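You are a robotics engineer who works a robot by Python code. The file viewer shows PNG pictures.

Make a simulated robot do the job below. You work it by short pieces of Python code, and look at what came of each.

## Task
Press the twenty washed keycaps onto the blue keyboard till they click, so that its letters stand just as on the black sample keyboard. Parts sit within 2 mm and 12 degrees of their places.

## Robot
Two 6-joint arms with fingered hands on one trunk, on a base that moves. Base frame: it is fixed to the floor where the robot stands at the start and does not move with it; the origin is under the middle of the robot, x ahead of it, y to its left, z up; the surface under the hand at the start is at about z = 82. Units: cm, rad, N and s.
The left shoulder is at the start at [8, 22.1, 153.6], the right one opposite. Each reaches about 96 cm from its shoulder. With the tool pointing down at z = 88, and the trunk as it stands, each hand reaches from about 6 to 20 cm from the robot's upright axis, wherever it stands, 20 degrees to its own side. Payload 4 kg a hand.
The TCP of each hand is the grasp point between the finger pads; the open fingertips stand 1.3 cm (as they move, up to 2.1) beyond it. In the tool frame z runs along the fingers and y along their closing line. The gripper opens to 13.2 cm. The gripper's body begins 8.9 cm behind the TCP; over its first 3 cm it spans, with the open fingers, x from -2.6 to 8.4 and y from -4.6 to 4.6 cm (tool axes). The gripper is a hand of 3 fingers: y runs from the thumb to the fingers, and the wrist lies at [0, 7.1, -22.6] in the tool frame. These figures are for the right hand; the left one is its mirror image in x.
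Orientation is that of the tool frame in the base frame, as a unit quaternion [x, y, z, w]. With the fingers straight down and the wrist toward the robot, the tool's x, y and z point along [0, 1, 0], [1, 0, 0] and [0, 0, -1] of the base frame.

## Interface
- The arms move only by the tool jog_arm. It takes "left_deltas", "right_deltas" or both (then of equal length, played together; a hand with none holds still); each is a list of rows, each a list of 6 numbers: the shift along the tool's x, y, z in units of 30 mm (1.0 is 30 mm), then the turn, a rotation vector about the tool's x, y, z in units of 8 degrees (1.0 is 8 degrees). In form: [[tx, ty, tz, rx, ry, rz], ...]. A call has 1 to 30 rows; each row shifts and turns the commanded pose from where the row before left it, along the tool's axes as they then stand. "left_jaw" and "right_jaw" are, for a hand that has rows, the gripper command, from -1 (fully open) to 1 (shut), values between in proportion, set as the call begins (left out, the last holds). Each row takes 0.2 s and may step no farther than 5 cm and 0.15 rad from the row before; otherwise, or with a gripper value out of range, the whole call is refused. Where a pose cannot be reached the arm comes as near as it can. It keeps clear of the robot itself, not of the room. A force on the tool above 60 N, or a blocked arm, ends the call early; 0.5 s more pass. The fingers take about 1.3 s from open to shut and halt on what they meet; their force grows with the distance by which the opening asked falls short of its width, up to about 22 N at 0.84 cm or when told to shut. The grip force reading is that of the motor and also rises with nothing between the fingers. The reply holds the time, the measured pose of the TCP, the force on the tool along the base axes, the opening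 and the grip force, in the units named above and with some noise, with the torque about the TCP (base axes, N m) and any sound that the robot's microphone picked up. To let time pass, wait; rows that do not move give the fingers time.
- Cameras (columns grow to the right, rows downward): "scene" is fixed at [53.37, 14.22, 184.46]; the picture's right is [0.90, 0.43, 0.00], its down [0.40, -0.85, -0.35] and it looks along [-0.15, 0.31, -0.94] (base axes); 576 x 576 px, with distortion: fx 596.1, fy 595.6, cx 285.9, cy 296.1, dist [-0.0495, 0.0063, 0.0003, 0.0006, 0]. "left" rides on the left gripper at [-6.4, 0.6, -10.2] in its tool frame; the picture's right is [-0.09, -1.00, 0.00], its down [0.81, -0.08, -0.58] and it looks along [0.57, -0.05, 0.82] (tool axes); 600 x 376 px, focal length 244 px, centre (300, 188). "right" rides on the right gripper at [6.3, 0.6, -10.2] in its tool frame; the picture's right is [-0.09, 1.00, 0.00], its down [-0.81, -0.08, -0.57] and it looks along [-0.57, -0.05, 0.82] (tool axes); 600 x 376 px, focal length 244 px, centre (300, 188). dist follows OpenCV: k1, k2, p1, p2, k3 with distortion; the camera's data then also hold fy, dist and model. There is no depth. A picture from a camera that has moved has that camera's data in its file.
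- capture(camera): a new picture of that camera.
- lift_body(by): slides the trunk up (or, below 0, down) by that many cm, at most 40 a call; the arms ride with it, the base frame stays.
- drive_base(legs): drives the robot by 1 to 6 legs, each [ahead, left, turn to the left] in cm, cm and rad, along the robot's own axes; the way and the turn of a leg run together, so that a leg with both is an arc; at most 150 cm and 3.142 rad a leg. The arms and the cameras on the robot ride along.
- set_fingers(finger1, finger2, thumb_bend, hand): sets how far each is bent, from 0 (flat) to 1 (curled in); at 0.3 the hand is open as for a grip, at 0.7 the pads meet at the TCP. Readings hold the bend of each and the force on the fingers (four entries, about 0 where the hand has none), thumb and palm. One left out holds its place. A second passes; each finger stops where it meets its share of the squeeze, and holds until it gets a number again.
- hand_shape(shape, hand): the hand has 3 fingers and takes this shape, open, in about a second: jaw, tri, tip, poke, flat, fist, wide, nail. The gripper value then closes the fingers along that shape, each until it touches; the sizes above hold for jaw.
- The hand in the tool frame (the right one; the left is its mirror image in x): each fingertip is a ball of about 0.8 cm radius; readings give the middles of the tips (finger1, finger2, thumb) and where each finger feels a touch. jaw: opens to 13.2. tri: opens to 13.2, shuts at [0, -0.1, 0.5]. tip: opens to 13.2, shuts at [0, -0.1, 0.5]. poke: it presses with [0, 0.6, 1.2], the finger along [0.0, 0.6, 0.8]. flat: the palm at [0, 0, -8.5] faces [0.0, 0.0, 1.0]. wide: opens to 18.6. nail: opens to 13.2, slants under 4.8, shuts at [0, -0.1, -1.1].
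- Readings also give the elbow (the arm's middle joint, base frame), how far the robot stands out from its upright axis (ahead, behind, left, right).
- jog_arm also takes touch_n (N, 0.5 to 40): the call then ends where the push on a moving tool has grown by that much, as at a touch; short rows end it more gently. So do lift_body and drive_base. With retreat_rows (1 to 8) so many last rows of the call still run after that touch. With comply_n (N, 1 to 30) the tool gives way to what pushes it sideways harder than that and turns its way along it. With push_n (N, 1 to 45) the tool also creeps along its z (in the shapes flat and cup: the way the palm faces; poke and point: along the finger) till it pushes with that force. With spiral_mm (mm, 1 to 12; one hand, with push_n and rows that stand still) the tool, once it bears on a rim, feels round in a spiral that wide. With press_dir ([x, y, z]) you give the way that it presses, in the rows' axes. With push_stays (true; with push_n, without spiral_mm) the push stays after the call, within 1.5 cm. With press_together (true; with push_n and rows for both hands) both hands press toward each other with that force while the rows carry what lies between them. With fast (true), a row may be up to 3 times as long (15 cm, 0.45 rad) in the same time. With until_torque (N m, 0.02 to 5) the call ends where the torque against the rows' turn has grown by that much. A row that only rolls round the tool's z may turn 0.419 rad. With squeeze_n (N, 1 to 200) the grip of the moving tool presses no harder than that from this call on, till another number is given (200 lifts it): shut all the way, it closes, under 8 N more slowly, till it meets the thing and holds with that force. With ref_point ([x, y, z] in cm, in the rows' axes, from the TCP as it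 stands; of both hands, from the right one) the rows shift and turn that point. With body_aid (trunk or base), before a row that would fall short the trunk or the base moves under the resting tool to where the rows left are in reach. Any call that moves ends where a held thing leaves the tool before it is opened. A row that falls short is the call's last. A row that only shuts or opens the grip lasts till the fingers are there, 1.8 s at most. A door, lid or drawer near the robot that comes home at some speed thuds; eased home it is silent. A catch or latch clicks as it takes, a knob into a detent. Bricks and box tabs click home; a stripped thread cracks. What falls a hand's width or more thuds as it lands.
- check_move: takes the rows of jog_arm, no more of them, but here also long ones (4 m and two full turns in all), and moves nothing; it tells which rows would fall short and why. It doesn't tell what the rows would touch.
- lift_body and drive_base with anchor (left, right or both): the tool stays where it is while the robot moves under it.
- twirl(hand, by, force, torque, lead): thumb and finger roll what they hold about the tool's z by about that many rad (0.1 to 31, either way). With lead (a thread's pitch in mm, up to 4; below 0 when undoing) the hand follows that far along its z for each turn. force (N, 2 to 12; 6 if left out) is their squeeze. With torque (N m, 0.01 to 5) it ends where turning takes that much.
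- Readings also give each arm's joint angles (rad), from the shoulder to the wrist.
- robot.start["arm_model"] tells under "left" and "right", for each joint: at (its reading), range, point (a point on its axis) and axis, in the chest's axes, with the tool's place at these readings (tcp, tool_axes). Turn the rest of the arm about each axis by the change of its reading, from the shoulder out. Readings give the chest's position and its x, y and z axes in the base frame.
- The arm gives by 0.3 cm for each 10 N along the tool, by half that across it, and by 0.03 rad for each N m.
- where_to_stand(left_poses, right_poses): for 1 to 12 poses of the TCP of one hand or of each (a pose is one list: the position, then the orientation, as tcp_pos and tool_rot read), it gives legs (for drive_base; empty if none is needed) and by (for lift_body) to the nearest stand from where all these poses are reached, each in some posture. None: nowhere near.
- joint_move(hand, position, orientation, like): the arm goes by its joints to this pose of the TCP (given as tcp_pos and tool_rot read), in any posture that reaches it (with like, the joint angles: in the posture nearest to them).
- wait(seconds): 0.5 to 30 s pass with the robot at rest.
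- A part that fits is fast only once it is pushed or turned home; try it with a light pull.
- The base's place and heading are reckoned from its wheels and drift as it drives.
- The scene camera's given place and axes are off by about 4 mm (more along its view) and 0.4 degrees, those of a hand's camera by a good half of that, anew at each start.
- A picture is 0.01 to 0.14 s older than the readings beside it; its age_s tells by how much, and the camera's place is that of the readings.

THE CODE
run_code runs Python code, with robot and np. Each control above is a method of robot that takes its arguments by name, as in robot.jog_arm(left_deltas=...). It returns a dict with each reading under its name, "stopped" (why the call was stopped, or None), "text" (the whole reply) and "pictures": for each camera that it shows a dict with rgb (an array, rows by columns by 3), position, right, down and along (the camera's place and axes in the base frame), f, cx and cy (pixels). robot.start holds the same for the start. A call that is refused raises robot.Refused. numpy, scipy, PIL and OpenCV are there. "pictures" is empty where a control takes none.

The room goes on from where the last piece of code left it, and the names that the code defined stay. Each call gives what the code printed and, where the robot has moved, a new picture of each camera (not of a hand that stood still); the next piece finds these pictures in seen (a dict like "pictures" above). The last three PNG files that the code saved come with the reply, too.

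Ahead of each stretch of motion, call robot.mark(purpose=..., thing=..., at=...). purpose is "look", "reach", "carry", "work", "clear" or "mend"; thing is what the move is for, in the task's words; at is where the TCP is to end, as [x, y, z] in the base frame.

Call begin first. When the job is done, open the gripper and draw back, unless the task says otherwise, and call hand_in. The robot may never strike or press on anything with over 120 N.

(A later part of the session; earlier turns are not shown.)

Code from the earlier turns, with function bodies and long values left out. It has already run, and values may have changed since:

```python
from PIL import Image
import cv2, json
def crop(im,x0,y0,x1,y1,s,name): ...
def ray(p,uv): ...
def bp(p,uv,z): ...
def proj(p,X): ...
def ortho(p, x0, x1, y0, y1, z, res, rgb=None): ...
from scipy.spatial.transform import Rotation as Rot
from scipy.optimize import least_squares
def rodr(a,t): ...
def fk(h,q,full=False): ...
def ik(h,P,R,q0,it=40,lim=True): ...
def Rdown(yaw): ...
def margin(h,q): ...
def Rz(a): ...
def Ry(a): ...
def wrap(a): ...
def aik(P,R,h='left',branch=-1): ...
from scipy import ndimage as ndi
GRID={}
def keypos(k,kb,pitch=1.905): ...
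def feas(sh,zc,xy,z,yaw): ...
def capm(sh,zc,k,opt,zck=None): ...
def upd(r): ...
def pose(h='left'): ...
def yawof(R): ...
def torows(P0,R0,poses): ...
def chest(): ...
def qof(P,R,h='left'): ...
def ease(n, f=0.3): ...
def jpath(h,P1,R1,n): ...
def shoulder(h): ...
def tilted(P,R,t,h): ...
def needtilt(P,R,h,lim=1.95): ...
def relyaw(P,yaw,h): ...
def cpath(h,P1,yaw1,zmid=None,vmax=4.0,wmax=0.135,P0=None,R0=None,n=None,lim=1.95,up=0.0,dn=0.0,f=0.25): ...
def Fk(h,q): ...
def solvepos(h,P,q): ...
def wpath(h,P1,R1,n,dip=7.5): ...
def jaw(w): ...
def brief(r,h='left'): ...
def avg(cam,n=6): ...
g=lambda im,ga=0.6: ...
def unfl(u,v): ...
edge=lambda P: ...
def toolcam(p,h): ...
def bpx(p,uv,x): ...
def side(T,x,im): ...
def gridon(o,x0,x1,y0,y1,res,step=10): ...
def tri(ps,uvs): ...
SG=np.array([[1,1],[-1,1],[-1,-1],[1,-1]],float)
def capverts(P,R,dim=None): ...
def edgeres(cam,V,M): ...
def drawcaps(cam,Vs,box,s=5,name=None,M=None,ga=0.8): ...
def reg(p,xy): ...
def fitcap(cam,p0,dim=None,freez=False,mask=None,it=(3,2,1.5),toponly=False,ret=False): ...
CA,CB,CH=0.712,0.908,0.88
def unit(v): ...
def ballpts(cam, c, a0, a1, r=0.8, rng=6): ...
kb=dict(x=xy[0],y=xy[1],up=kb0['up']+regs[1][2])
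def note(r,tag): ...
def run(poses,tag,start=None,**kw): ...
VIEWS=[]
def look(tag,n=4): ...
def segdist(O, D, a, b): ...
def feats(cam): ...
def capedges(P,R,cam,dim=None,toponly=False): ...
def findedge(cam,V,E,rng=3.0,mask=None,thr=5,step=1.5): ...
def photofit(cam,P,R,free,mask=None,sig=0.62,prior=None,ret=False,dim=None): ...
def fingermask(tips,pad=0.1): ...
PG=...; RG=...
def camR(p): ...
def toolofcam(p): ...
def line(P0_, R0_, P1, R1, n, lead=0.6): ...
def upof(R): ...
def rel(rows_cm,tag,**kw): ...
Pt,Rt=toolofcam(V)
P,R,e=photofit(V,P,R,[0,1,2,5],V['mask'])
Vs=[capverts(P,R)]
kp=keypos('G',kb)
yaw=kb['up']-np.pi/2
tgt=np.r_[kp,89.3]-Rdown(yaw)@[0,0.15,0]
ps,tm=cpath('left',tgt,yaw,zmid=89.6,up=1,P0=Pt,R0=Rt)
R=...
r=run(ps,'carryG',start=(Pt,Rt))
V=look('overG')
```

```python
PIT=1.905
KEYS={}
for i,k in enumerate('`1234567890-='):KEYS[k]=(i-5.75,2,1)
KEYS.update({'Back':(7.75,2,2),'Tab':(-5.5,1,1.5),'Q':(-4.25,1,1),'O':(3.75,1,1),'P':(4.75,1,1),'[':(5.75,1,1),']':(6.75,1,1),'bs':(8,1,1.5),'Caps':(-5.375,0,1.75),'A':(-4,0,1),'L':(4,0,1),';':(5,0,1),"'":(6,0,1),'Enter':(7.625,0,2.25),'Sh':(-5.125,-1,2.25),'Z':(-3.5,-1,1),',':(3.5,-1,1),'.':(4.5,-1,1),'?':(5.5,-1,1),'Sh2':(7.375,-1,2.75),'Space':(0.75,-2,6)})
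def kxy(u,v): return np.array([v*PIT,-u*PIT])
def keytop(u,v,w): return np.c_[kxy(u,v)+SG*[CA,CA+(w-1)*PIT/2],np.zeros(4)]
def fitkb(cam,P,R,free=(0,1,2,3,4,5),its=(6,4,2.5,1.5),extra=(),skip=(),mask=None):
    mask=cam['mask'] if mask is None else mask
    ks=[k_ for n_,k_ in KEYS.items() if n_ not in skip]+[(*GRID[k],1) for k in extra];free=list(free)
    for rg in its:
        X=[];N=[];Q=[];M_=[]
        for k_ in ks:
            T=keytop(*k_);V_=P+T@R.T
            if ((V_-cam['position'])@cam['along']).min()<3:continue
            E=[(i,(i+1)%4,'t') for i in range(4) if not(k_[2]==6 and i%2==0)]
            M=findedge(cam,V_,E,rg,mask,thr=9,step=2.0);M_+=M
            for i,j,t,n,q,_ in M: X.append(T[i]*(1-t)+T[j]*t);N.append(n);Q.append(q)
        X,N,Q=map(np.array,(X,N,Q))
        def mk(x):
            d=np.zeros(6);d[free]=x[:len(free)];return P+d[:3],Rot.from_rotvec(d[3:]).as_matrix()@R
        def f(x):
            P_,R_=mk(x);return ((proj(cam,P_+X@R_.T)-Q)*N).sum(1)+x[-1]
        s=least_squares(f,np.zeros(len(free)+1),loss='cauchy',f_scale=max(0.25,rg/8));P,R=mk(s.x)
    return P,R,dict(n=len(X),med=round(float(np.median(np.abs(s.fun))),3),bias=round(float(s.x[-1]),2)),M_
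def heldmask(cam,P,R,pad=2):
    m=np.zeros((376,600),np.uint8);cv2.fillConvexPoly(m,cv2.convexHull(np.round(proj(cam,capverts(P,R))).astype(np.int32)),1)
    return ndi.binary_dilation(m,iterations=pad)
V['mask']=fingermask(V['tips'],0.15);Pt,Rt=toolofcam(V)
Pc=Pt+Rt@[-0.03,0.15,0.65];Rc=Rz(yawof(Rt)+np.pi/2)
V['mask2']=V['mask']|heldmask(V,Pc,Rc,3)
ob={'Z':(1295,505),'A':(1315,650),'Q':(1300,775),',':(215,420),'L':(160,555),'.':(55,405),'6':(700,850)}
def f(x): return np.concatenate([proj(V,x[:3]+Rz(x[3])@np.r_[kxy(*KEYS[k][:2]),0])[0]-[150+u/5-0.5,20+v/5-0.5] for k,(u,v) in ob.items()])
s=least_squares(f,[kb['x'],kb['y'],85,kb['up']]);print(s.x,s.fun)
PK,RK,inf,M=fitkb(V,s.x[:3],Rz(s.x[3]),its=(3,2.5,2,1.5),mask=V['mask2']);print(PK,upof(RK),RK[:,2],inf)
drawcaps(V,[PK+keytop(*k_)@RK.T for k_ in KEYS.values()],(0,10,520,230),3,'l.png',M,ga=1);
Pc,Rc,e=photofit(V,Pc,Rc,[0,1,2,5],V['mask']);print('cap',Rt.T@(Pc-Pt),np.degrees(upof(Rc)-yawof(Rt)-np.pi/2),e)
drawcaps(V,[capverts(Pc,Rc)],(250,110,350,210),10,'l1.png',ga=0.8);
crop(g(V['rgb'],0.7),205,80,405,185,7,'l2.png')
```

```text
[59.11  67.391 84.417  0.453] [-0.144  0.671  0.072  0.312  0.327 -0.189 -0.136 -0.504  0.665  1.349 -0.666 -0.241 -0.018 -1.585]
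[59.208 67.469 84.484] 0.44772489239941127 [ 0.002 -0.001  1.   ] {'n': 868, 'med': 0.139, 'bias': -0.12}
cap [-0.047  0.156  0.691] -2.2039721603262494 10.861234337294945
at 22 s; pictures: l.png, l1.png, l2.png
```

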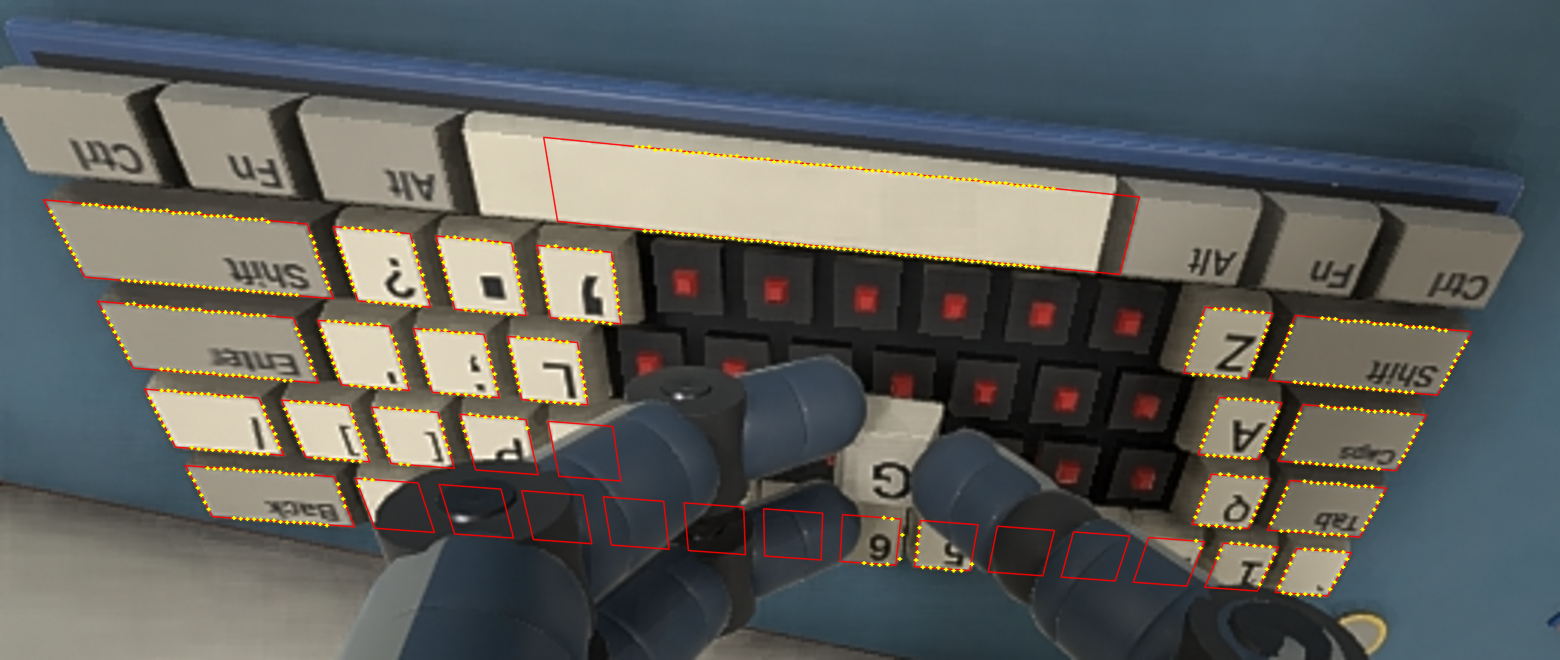

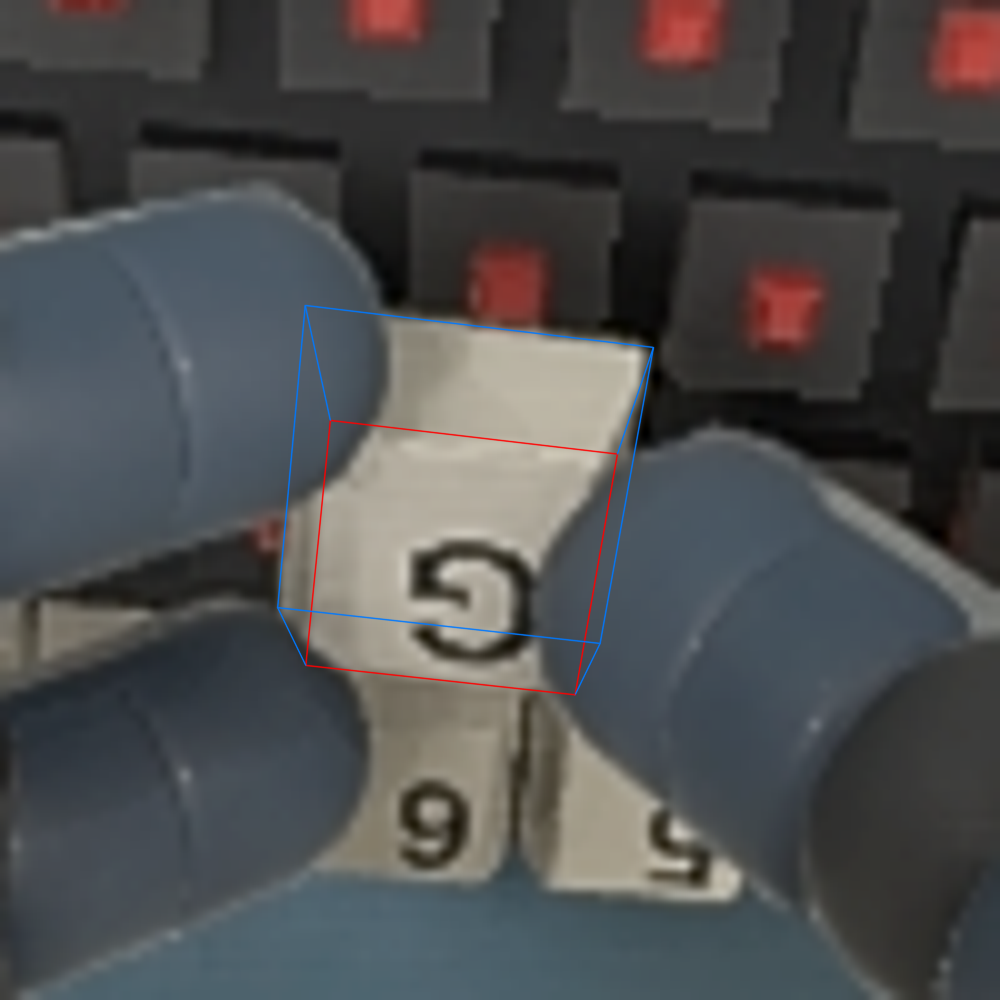

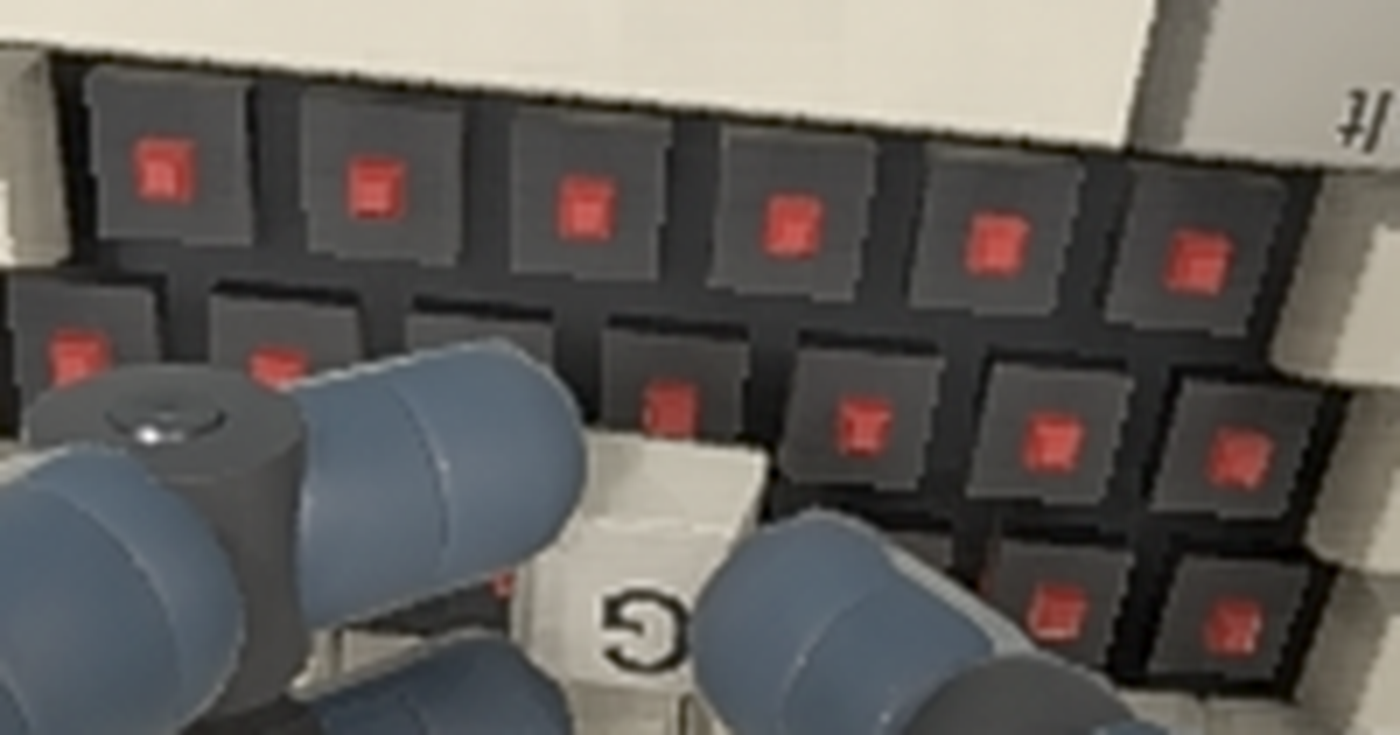

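```python
f32=V['f32'];redn=np.clip(f32[...,0]-0.5*(f32[...,1]+f32[...,2])-15,0,None)
obs={}
for k in 'XCVBNMSDFWE':
    uv=proj(V,PK+RK@np.r_[kxy(*GRID[k]),-0.7])[0];u,v=np.round(uv).astype(int)
    w=redn[v-9:v+10,u-9:u+10];w=np.minimum(w,60);vv,uu=np.indices(w.shape);obs[k]=np.array([u-9+(w*uu).sum()/w.sum(),v-9+(w*vv).sum()/w.sum()])
f=lambda x:np.concatenate([proj(V,PK+RK@(np.r_[kxy(*GRID[k]),0]+x))[0]-uv for k,uv in obs.items()])
s=least_squares(f,[0,0,-0.7]);print('stem',s.x,np.abs(s.fun).max())
hs=np.array([0.7,-0.9])
for it in range(3):
    D_=[]
    for k in 'XCVBNMSDFWE':
        T=np.c_[kxy(*GRID[k])+SG*hs[0],np.full(4,hs[1])]
        for m in findedge(V,PK+T@RK.T,[(i,(i+1)%4,'t') for i in range(4)],2.5,V['mask2'],thr=3): D_.append((k,m))
    def f(x):
        o=[]
        for k,(i,j,t,n,q,_) in D_:
            T=np.c_[kxy(*GRID[k])+SG*x[0]+x[2:4],np.full(4,x[1])];o.append((proj(V,PK+RK@(T[i]*(1-t)+T[j]*t))[0]-q)@n)
        return np.array(o)
    s=least_squares(f,np.r_[hs,0,0],loss='cauchy',f_scale=0.4);hs=s.x[:2]
print('housing',s.x,np.median(np.abs(s.fun)))
def kortho(cam,P,R,z,u0,u1,v0,v1,res=0.02,ga=0.8):
    us=np.arange(u0*PIT,u1*PIT,res);vs=np.arange(v1*PIT,v0*PIT,-res);Vv,U=np.meshgrid(vs,us,indexing='ij')
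    uv=proj(cam,P+np.c_[Vv.ravel(),-U.ravel(),np.full(U.size,z)]@R.T).astype(np.float32)
    return cv2.remap(g(cam['rgb'],ga),uv[:,0].reshape(U.shape),uv[:,1].reshape(U.shape),cv2.INTER_CUBIC)
Image.fromarray(kortho(V,PK,RK,hs[1],-4,3.5,-1.6,1.6,0.01)).save('l.png')
W_=bp(V,[(250,219),(372,243),(30,180),(560,280)],81.9);print(W_)
d=unit(W_[3]-W_[2]);nW=np.array([-d[1],d[0]]);nW*=np.sign(nW[0]);print(nW,W_[:,:2]@nW);dW=(W_[:,:2]@nW).mean()
for k in 'WIGKM': print(k,dW-(PK+RK@np.r_[kxy(*GRID[k]),0])[:2]@nW)
S3=avg('scene',4);crop(g(S3['rgb'],0.8),400,160,560,290,7,'s.png')
wc=Pt+Rt@[0,7.07,-22.55];print(wc,proj(S3,wc),dW-wc[:2]@nW)
```

```text
stem [-0.012 -0.008 -0.797] 0.2633147289099611
housing [ 0.711 -0.994 -0.005 -0.005] 0.22034075754983812
[[ 69.373  67.952  81.9  ]
 [ 65.979  80.186  81.9  ]
 [ 74.831  50.081  81.9  ]
 [ 59.469 103.66   81.9  ]]
[0.961 0.276] [85.414 85.523 85.735 85.735]
W 9.252127547178205
I 7.335294368680195
G 10.091861454288605
K 9.133444865039593
M 11.17119950871124
[ 61.992  60.696 111.775] [[487.622 218.236]] 9.282731630432338
at 22 s; pictures: l.png, s.png
```

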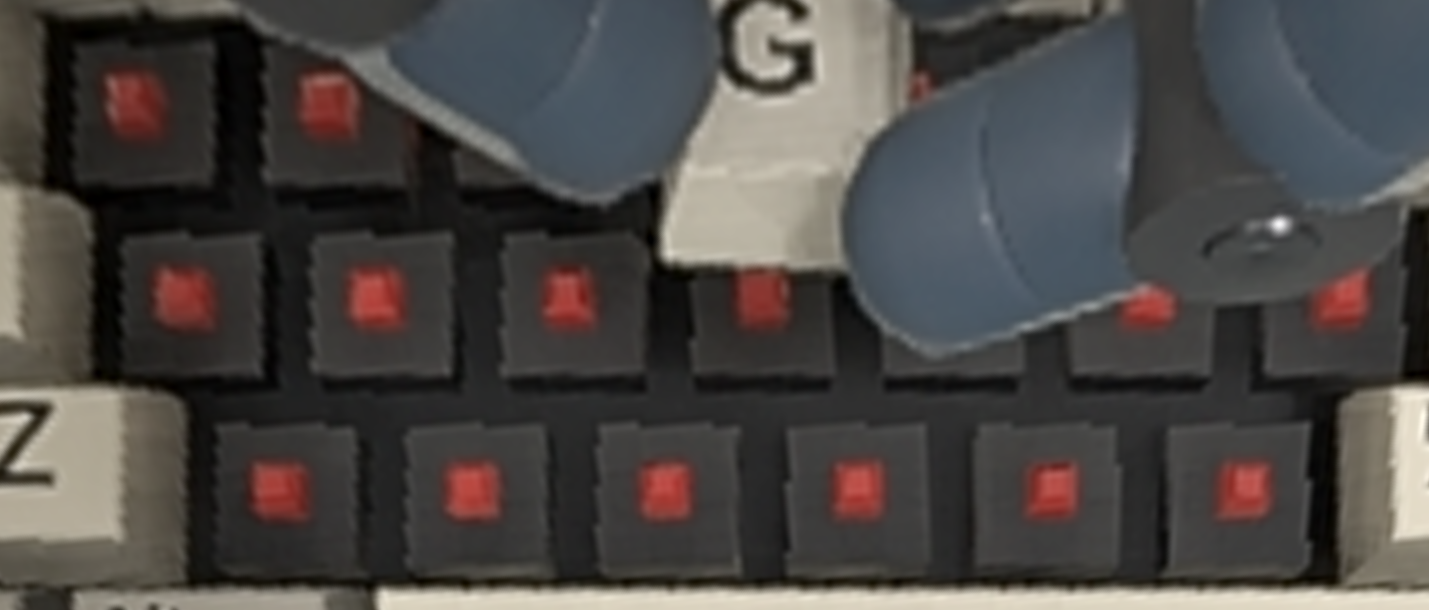

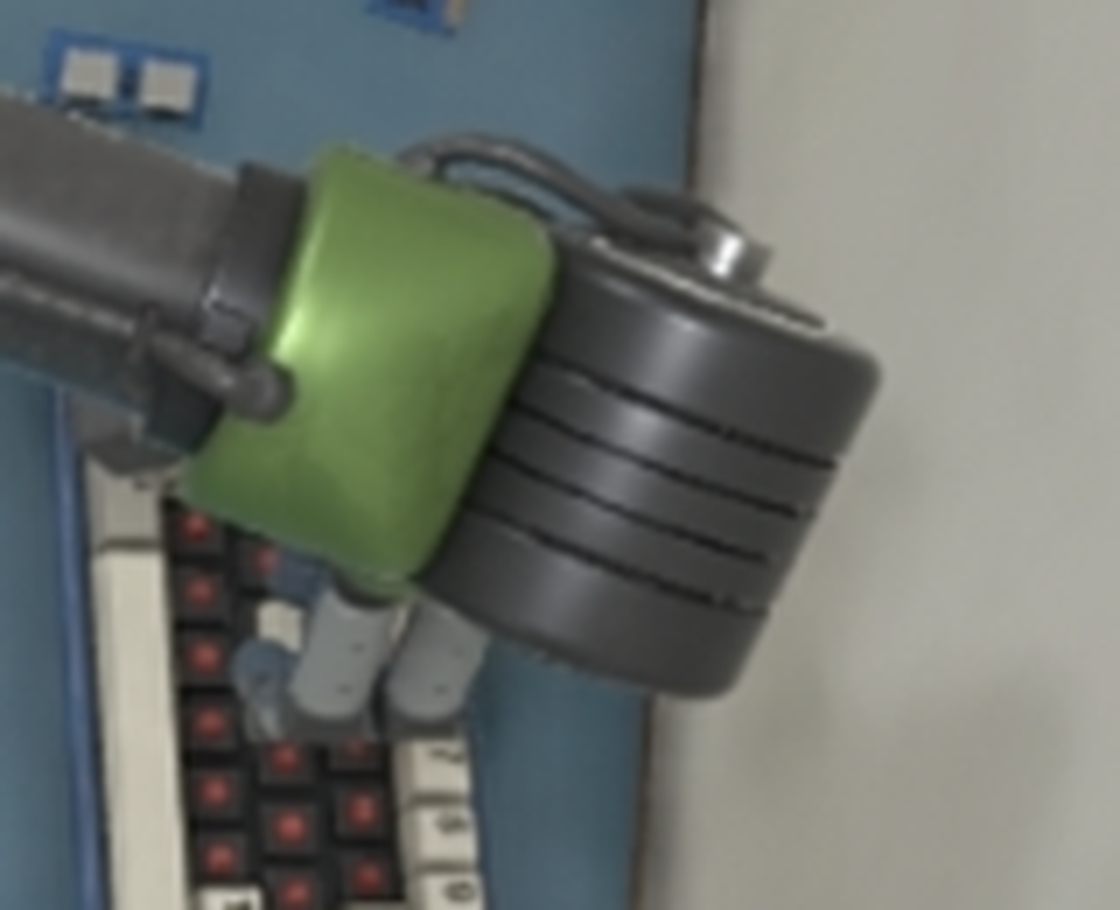

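```python
KEYS['Space']=(0.9,-2,6)
def seat(k,PK,RK): return PK+RK@np.r_[kxy(*GRID[k]),0]
def placepose(k,PK,RK,Pt,Rt,Pc,Rc,h):
    dR=rodr(RK[:,2],wrap(upof(RK)-upof(Rc)));R1=dR@Rt
    return seat(k,PK,RK)+RK[:,2]*h-dR@(Pc-Pt),R1
P1,R1_=placepose('G',PK,RK,Pt,Rt,Pc,Rc,0.9);print(P1,Pt)
robot.mark(purpose='carry',thing='keycap G',at=[float(x) for x in P1-[0,0,0.8]])
cin=Rt.T@(Pc-Pt),Rt.T@Rc;kin=(PK,RK)
r=run(line(Pt,Rt,P1,R1_,5),'lowG',start=(Pt,Rt))
def kblook(tag,k,held=True,extra=(),show=True,free=[0,1,2,5]):
    global V,Pt,Rt,PK,RK,Pc,Rc,cin
    V=look(tag);V['mask']=fingermask(V['tips'],0.15);Pt,Rt=toolofcam(V)
    if held: Pc,Rc=Pt+Rt@cin[0],Rt@cin[1];V['mask2']=V['mask']|heldmask(V,Pc,Rc,3)
    else: V['mask2']=V['mask']
    PK,RK,inf,M=fitkb(V,PK,RK,its=(4,2.5,1.5),mask=V['mask2'],extra=extra);V['kb']=(PK,RK)
    print('kb',PK,round(upof(RK),4),RK[:,2],inf,'| tool in kb',RK.T@(Pt-seat(k,PK,RK)))
    if held:
        Pc,Rc,e=photofit(V,Pc,Rc,free,V['mask']);V['cap']=(Pc,Rc)
        print('cap in tool',Rt.T@(Pc-Pt),'| to seat',RK.T@(Pc-seat(k,PK,RK)),'yaw %.1f'%np.degrees(wrap(upof(Rc)-upof(RK))),'rms %.1f'%e)
    if show: drawcaps(V,([capverts(Pc,Rc)] if held else [])+[capverts(seat(k,PK,RK),RK)[:4]],(230,100,370,220),8,'l.png',ga=0.7)
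kblook('lowG','G')
```

```text
[59.182 67.629 86.075] [58.822 67.075 89.242]
t 23.1 stop None pos [59.09, 68.0, 86.12] yaw -62.0 F [-0.5, -0.5, -0.8] open 0.97 grip 4.3 ff [2.2, 2.1, 0.1, 0.0, 4.1, 0.0]
kb [59.184 67.449 84.562] 0.4468 [0.001 0.001 1.   ] {'n': 996, 'med': 0.169, 'bias': -0.11} | tool in kb [0.012 0.182 1.599]
cap in tool [-0.081  0.163  0.599] | to seat [-0.063  0.017  0.999] yaw 0.6 rms 9.6
at 23 s; pictures: scene, left, l.png
```

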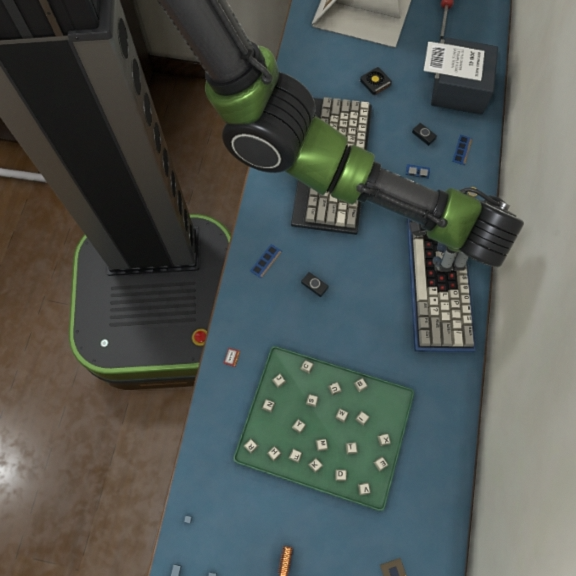

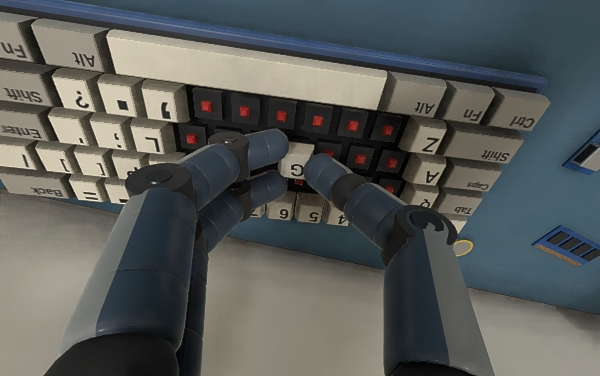

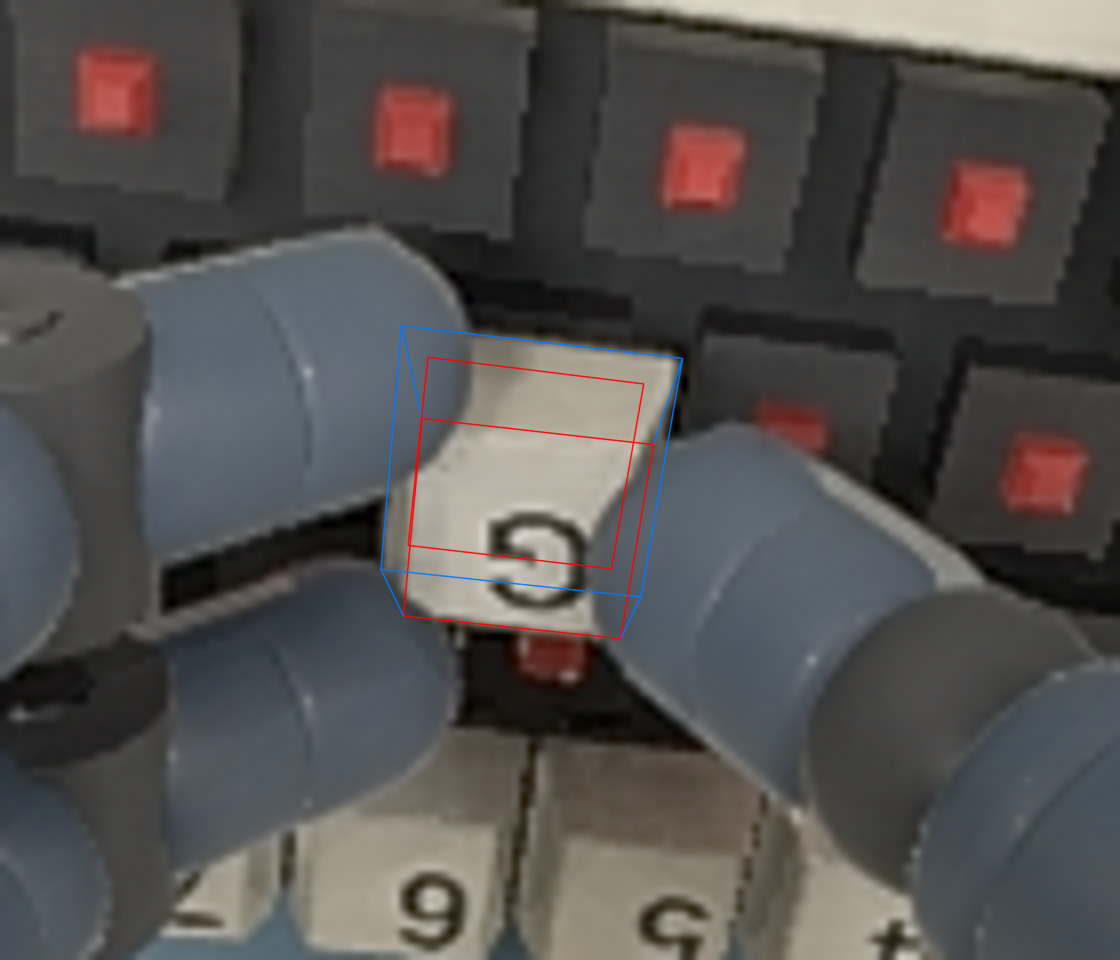

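```python
robot.mark(purpose='work',thing='keycap G',at=[59.2,67.6,85.2])
r=rel([[0.05,0.015,0.2,0,0,0.5]]+[[0,0,0.15]]*2+[[0,0,0.08]]*7,'touchG',touch_n=2)
kblook('touchG','G')
```

```text
t 25.1 stop stopped in row 8 (left hand): the force on the tool changed by as much as was asked; the commanded pose now lies on the row's line, as far along as the tool got pos [59.11, 67.95, 85.45] yaw -62.5 F [0.3, 0.6, 0.0] open 0.89 grip 5.1 ff [1.8, 2.2, 0.0, 0.1, 3.7, 0.0]
    tips [[-1.19, 1.31, 0.57], [1.15, 1.27, 0.52], [0.0, -1.22, 0.43]] touch [[-0.68, 0.88, 0.68], [0.76, 0.84, 0.96], [-0.02, -0.54, 0.71]] ["stopped in row 8 (left hand): the force on the tool changed by as much as was asked; the commanded pose now lies on the row's line, as far along as the tool got"]
kb [59.174 67.469 84.622] 0.4456 [0. 0. 1.] {'n': 997, 'med': 0.159, 'bias': -0.11} | tool in kb [0.043 0.207 0.988]
cap in tool [-0.125  0.165  0.672] | to seat [-0.079  0.041  0.315] yaw 3.4 rms 9.1
at 25 s; pictures: scene, left, l.png
```

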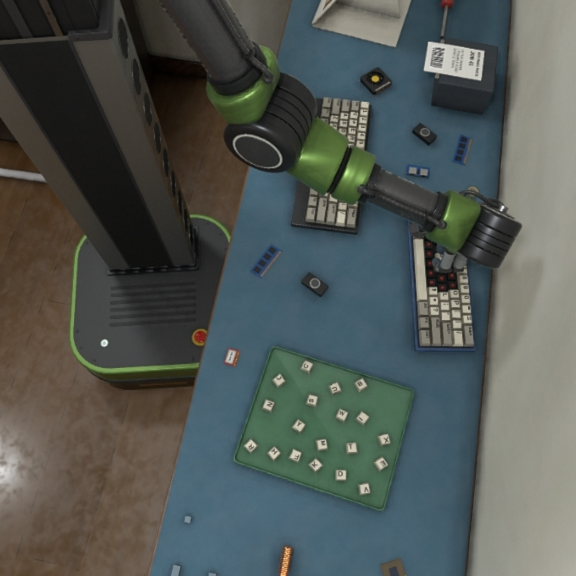

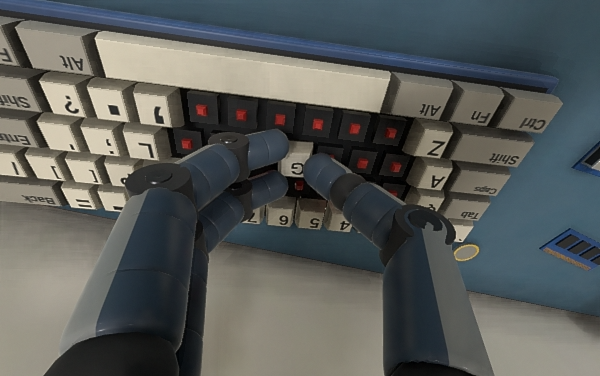

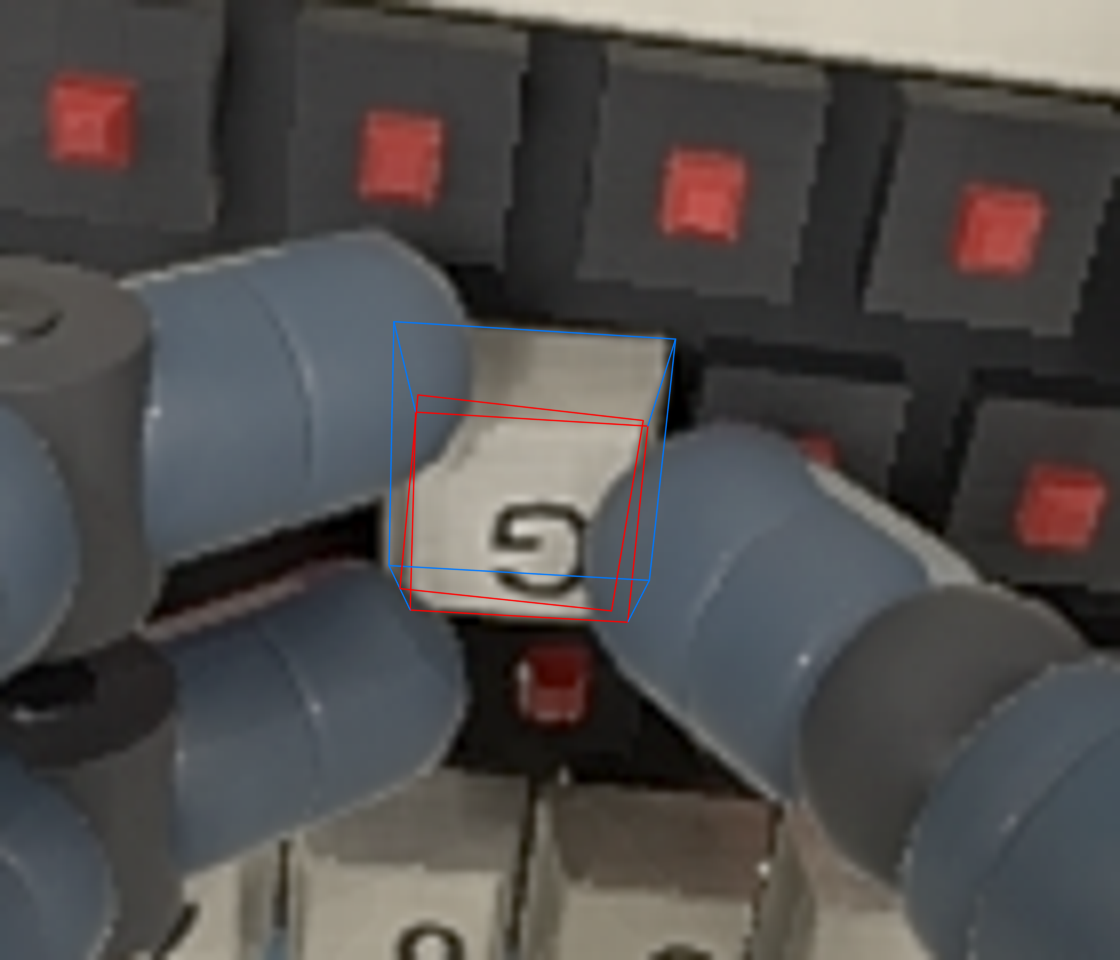

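```python
for W_ in VIEWS[-4:]:
    Pt_,Rt_=toolofcam(W_);P,R=Pt_+Rt_@cin[0],Rt_@cin[1]
    for dim in [(0.712,0.908,0.88),(0.70,0.90,0.90)]:
        P2,R2_,e=photofit(W_,P,R,[0,1,2,3,4,5],W_['mask'],dim=dim)
        print(W_['tag'],dim,'tool',Rt_.T@(P2-Pt_),'axis',Rt_.T@R2_[:,2],'yaw %.1f'%np.degrees(wrap(upof(R2_)-yawof(Rt_)-np.pi/2)),round(e,2))
Image.fromarray(np.hstack([np.array(Image.fromarray(g(W_['rgb'],0.7)[130:195,265:330]).resize((455,455),Image.BICUBIC)) for W_ in VIEWS[-3:]])).save('l.png')
```

```text
gripG (0.712, 0.908, 0.88) tool [-0.062  0.215  0.551] axis [ 0.06   0.061 -0.996] yaw -0.1 6.19
gripG (0.7, 0.9, 0.9) tool [-0.084  0.225  0.465] axis [ 0.104  0.063 -0.993] yaw 0.0 6.17
overG (0.712, 0.908, 0.88) tool [-0.04   0.147  0.696] axis [ 0.004 -0.025 -1.   ] yaw -2.8 10.81
overG (0.7, 0.9, 0.9) tool [-0.07   0.155  0.621] axis [ 0.014 -0.017 -1.   ] yaw -2.8 10.82
lowG (0.712, 0.908, 0.88) tool [-0.082  0.161  0.598] axis [-0.006 -0.009 -1.   ] yaw -2.1 9.64
lowG (0.7, 0.9, 0.9) tool [-0.119  0.176  0.539] axis [-0.029 -0.001 -1.   ] yaw -1.7 9.31
touchG (0.712, 0.908, 0.88) tool [-0.101  0.166  0.7  ] axis [ 0.013 -0.049 -0.999] yaw 0.9 8.54
touchG (0.7, 0.9, 0.9) tool [-0.137  0.176  0.64 ] axis [-0.005 -0.04  -0.999] yaw 0.9 8.46
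at 25 s; pictures: l.png
```

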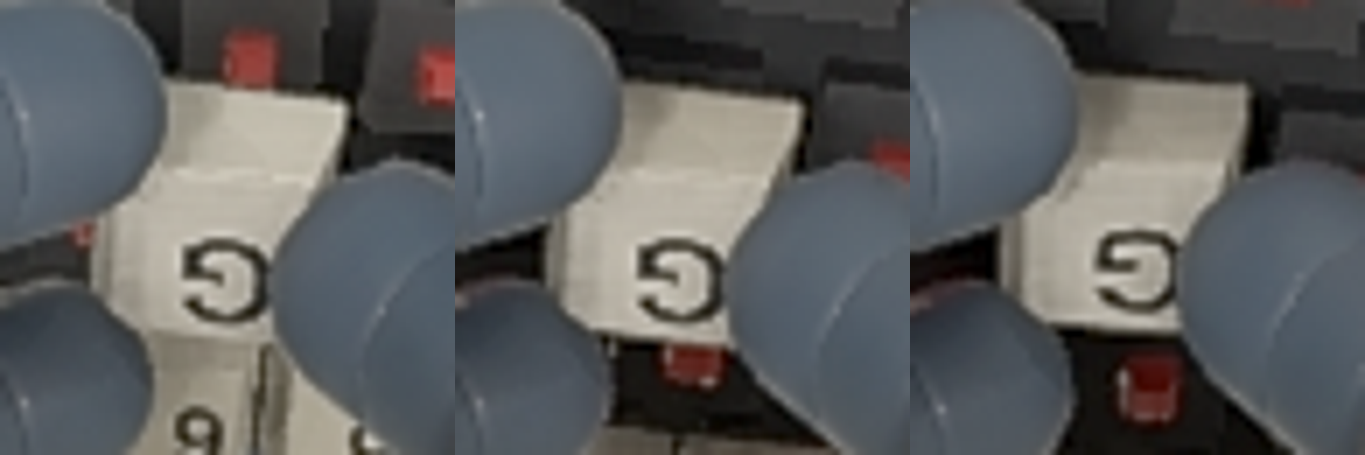

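```python
r=rel([[0,0,0.08],[0,0,0.08],[0,0,0],[0,0,0]],'pressG1')
kblook('pressG1','G',free=[0,1,2,3,4,5]);print(Rc[:,2])
```

```text
t 25.9 stop None pos [59.03, 67.88, 85.47] yaw -62.5 F [1.4, -0.9, 3.3] open 0.9 grip 5.0 ff [2.3, 3.5, 0.1, 0.1, 4.3, 0.1]
    tips [[-1.19, 1.31, 0.57], [1.15, 1.27, 0.52], [0.0, -1.22, 0.43]] touch [[-0.71, 0.86, 0.67], [0.71, 0.98, 0.92], [-0.02, -0.54, 0.56]] 
kb [59.126 67.577 84.68 ] 0.4461 [0.001 0.001 1.   ] {'n': 998, 'med': 0.155, 'bias': -0.1} | tool in kb [0.035 0.221 0.933]
cap in tool [-0.071  0.172  0.733] | to seat [-0.031  0.049  0.199] yaw 2.5 rms 8.7
[-0.023  0.035  0.999]
at 26 s; pictures: scene, l.png
```

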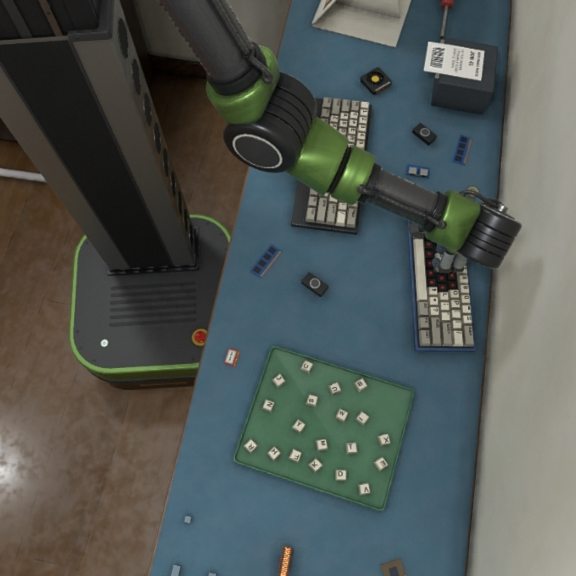

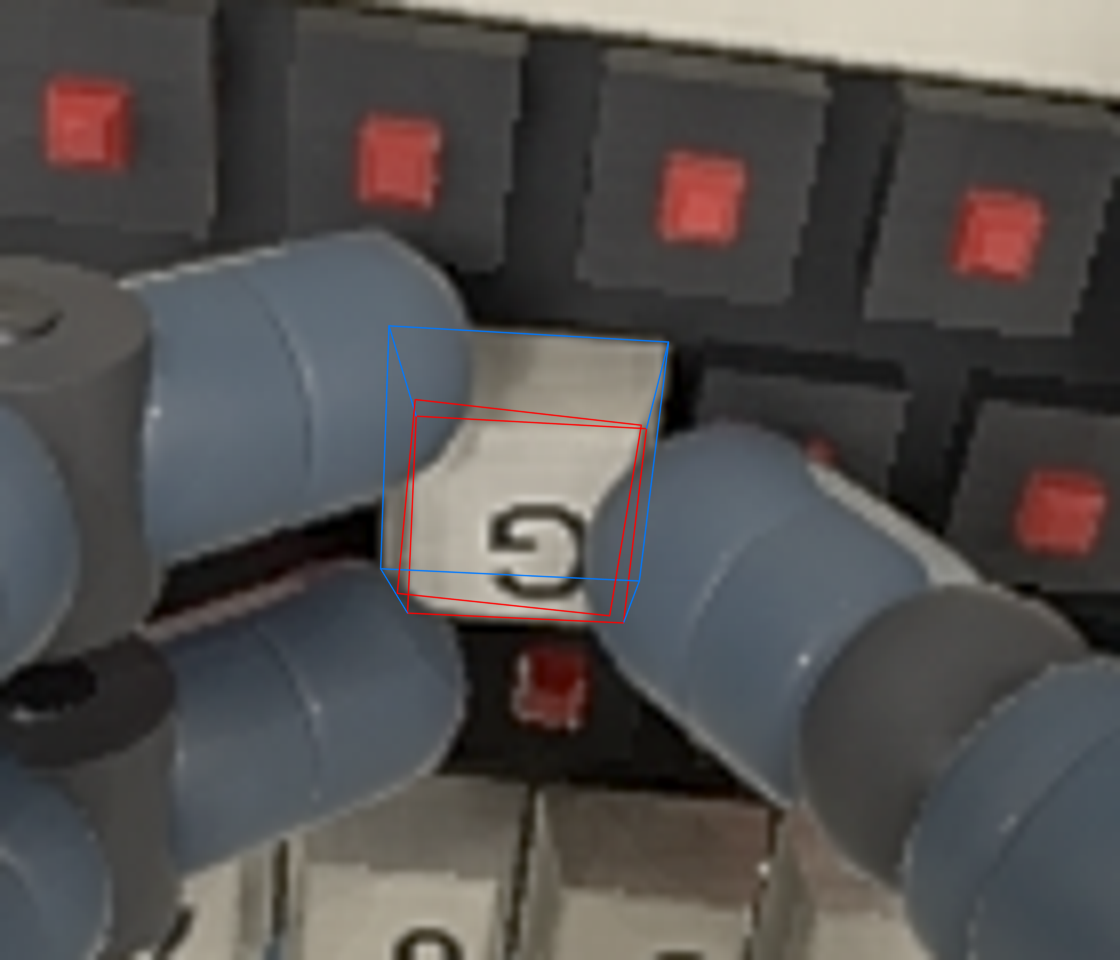

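```python
r=rel([[0.02,0.04,0.09],[0,0,0.08],[0,0,0.08],[0,0,0],[0,0,0]],'pressG2')
kblook('pressG2','G',free=[0,1,2,3,4,5]);print(Rc[:,2])
```

```text
t 27.0 stop None pos [59.11, 67.9, 85.33] yaw -62.5 F [-0.2, -1.0, 7.3] open 0.92 grip 5.2 ff [3.4, 4.3, 0.0, 0.0, 6.0, 0.0]
    tips [[-1.18, 1.21, 0.39], [1.15, 1.27, 0.52], [0.0, -1.22, 0.43]] touch [[-0.77, 0.89, 0.7], [0.71, 0.88, 0.89], [0.06, -0.55, 0.53]] 
kb [59.109 67.495 84.555] 0.4454 [ 0.002 -0.001  1.   ] {'n': 1001, 'med': 0.147, 'bias': -0.1} | tool in kb [0.039 0.211 0.835]
cap in tool [-0.087  0.171  0.628] | to seat [-0.043  0.04   0.206] yaw 3.0 rms 7.9
[0.002 0.012 1.   ]
at 27 s; pictures: scene, l.png
```

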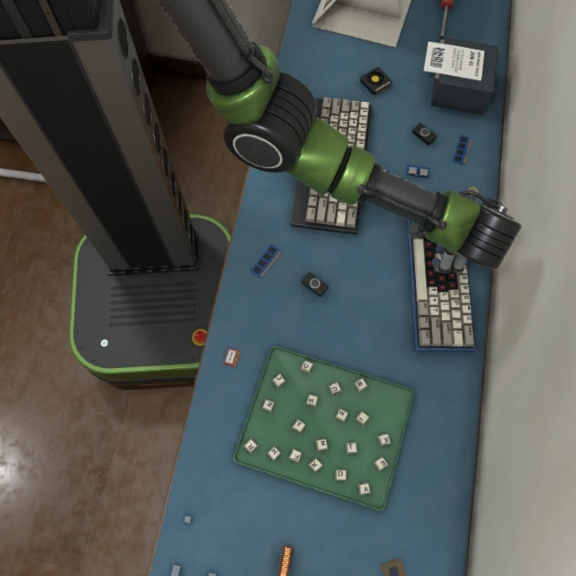

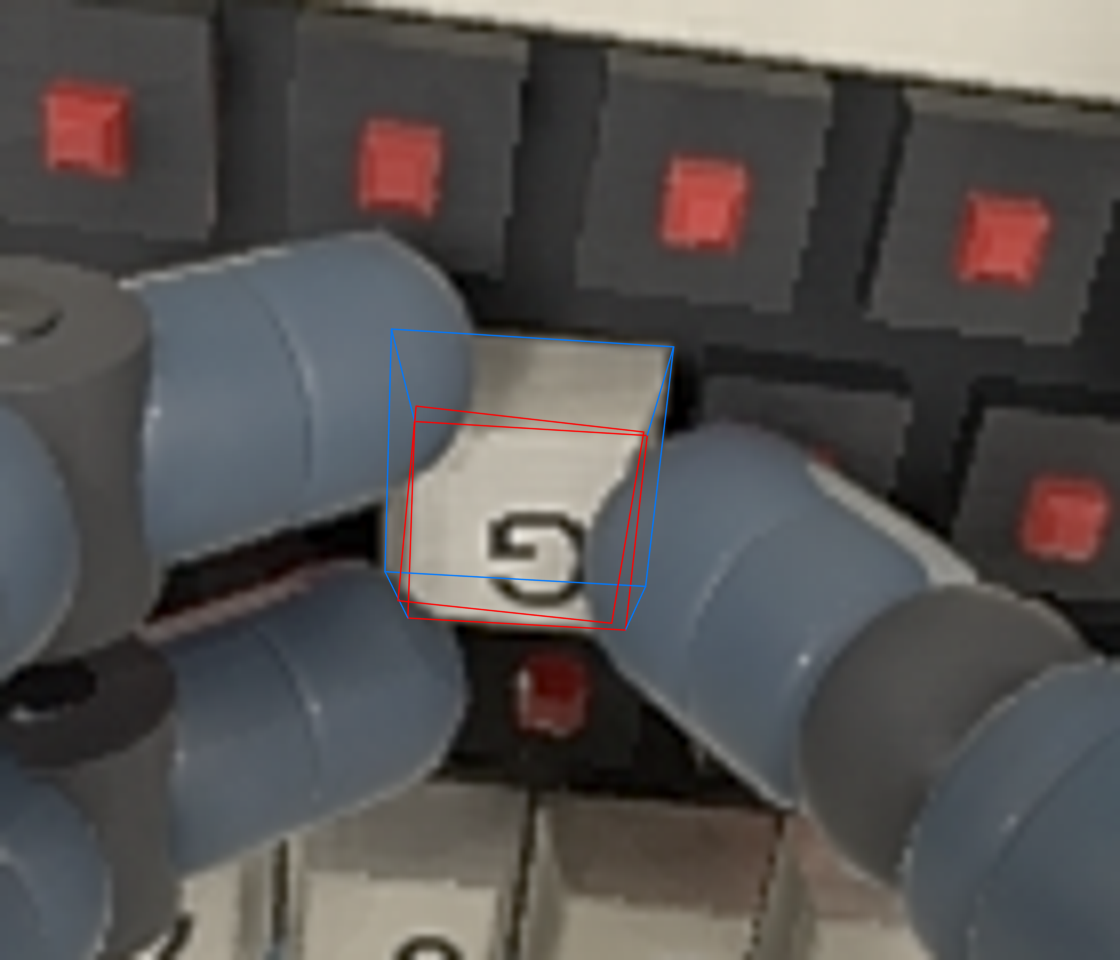

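```python
r=rel([[0,0.02,0.1],[0,0,0.1],[0,0,0.1],[0,0,0],[0,0,0]],'pressG3',squeeze_n=10,left_jaw=1.0)
kblook('pressG3','G',free=[0,1,2,3,4,5]);print(Rc[:,2])
```

```text
t 28.1 stop None pos [59.19, 67.9, 85.24] yaw -62.5 F [-1.1, 0.3, 9.9] open 0.93 grip 10.4 ff [6.7, 6.6, 0.0, 0.1, 11.2, 0.1]
    tips [[-1.15, 1.28, 0.53], [1.15, 1.27, 0.52], [0.06, -1.12, 0.25]] touch [[-0.71, 0.92, 0.66], [0.7, 0.98, 0.98], [-0.02, -0.51, 0.57]] ['heard: snap']
kb [59.118 67.449 84.555] 0.4454 [ 0.001 -0.     1.   ] {'n': 549, 'med': 0.178, 'bias': -0.07} | tool in kb [0.322 0.174 0.72 ]
cap in tool [-0.066  0.207  0.64 ] | to seat [ 0.261 -0.033  0.079] yaw 2.5 rms 8.5
[-0.003 -0.012  1.   ]
at 28 s; pictures: scene, l.png
```

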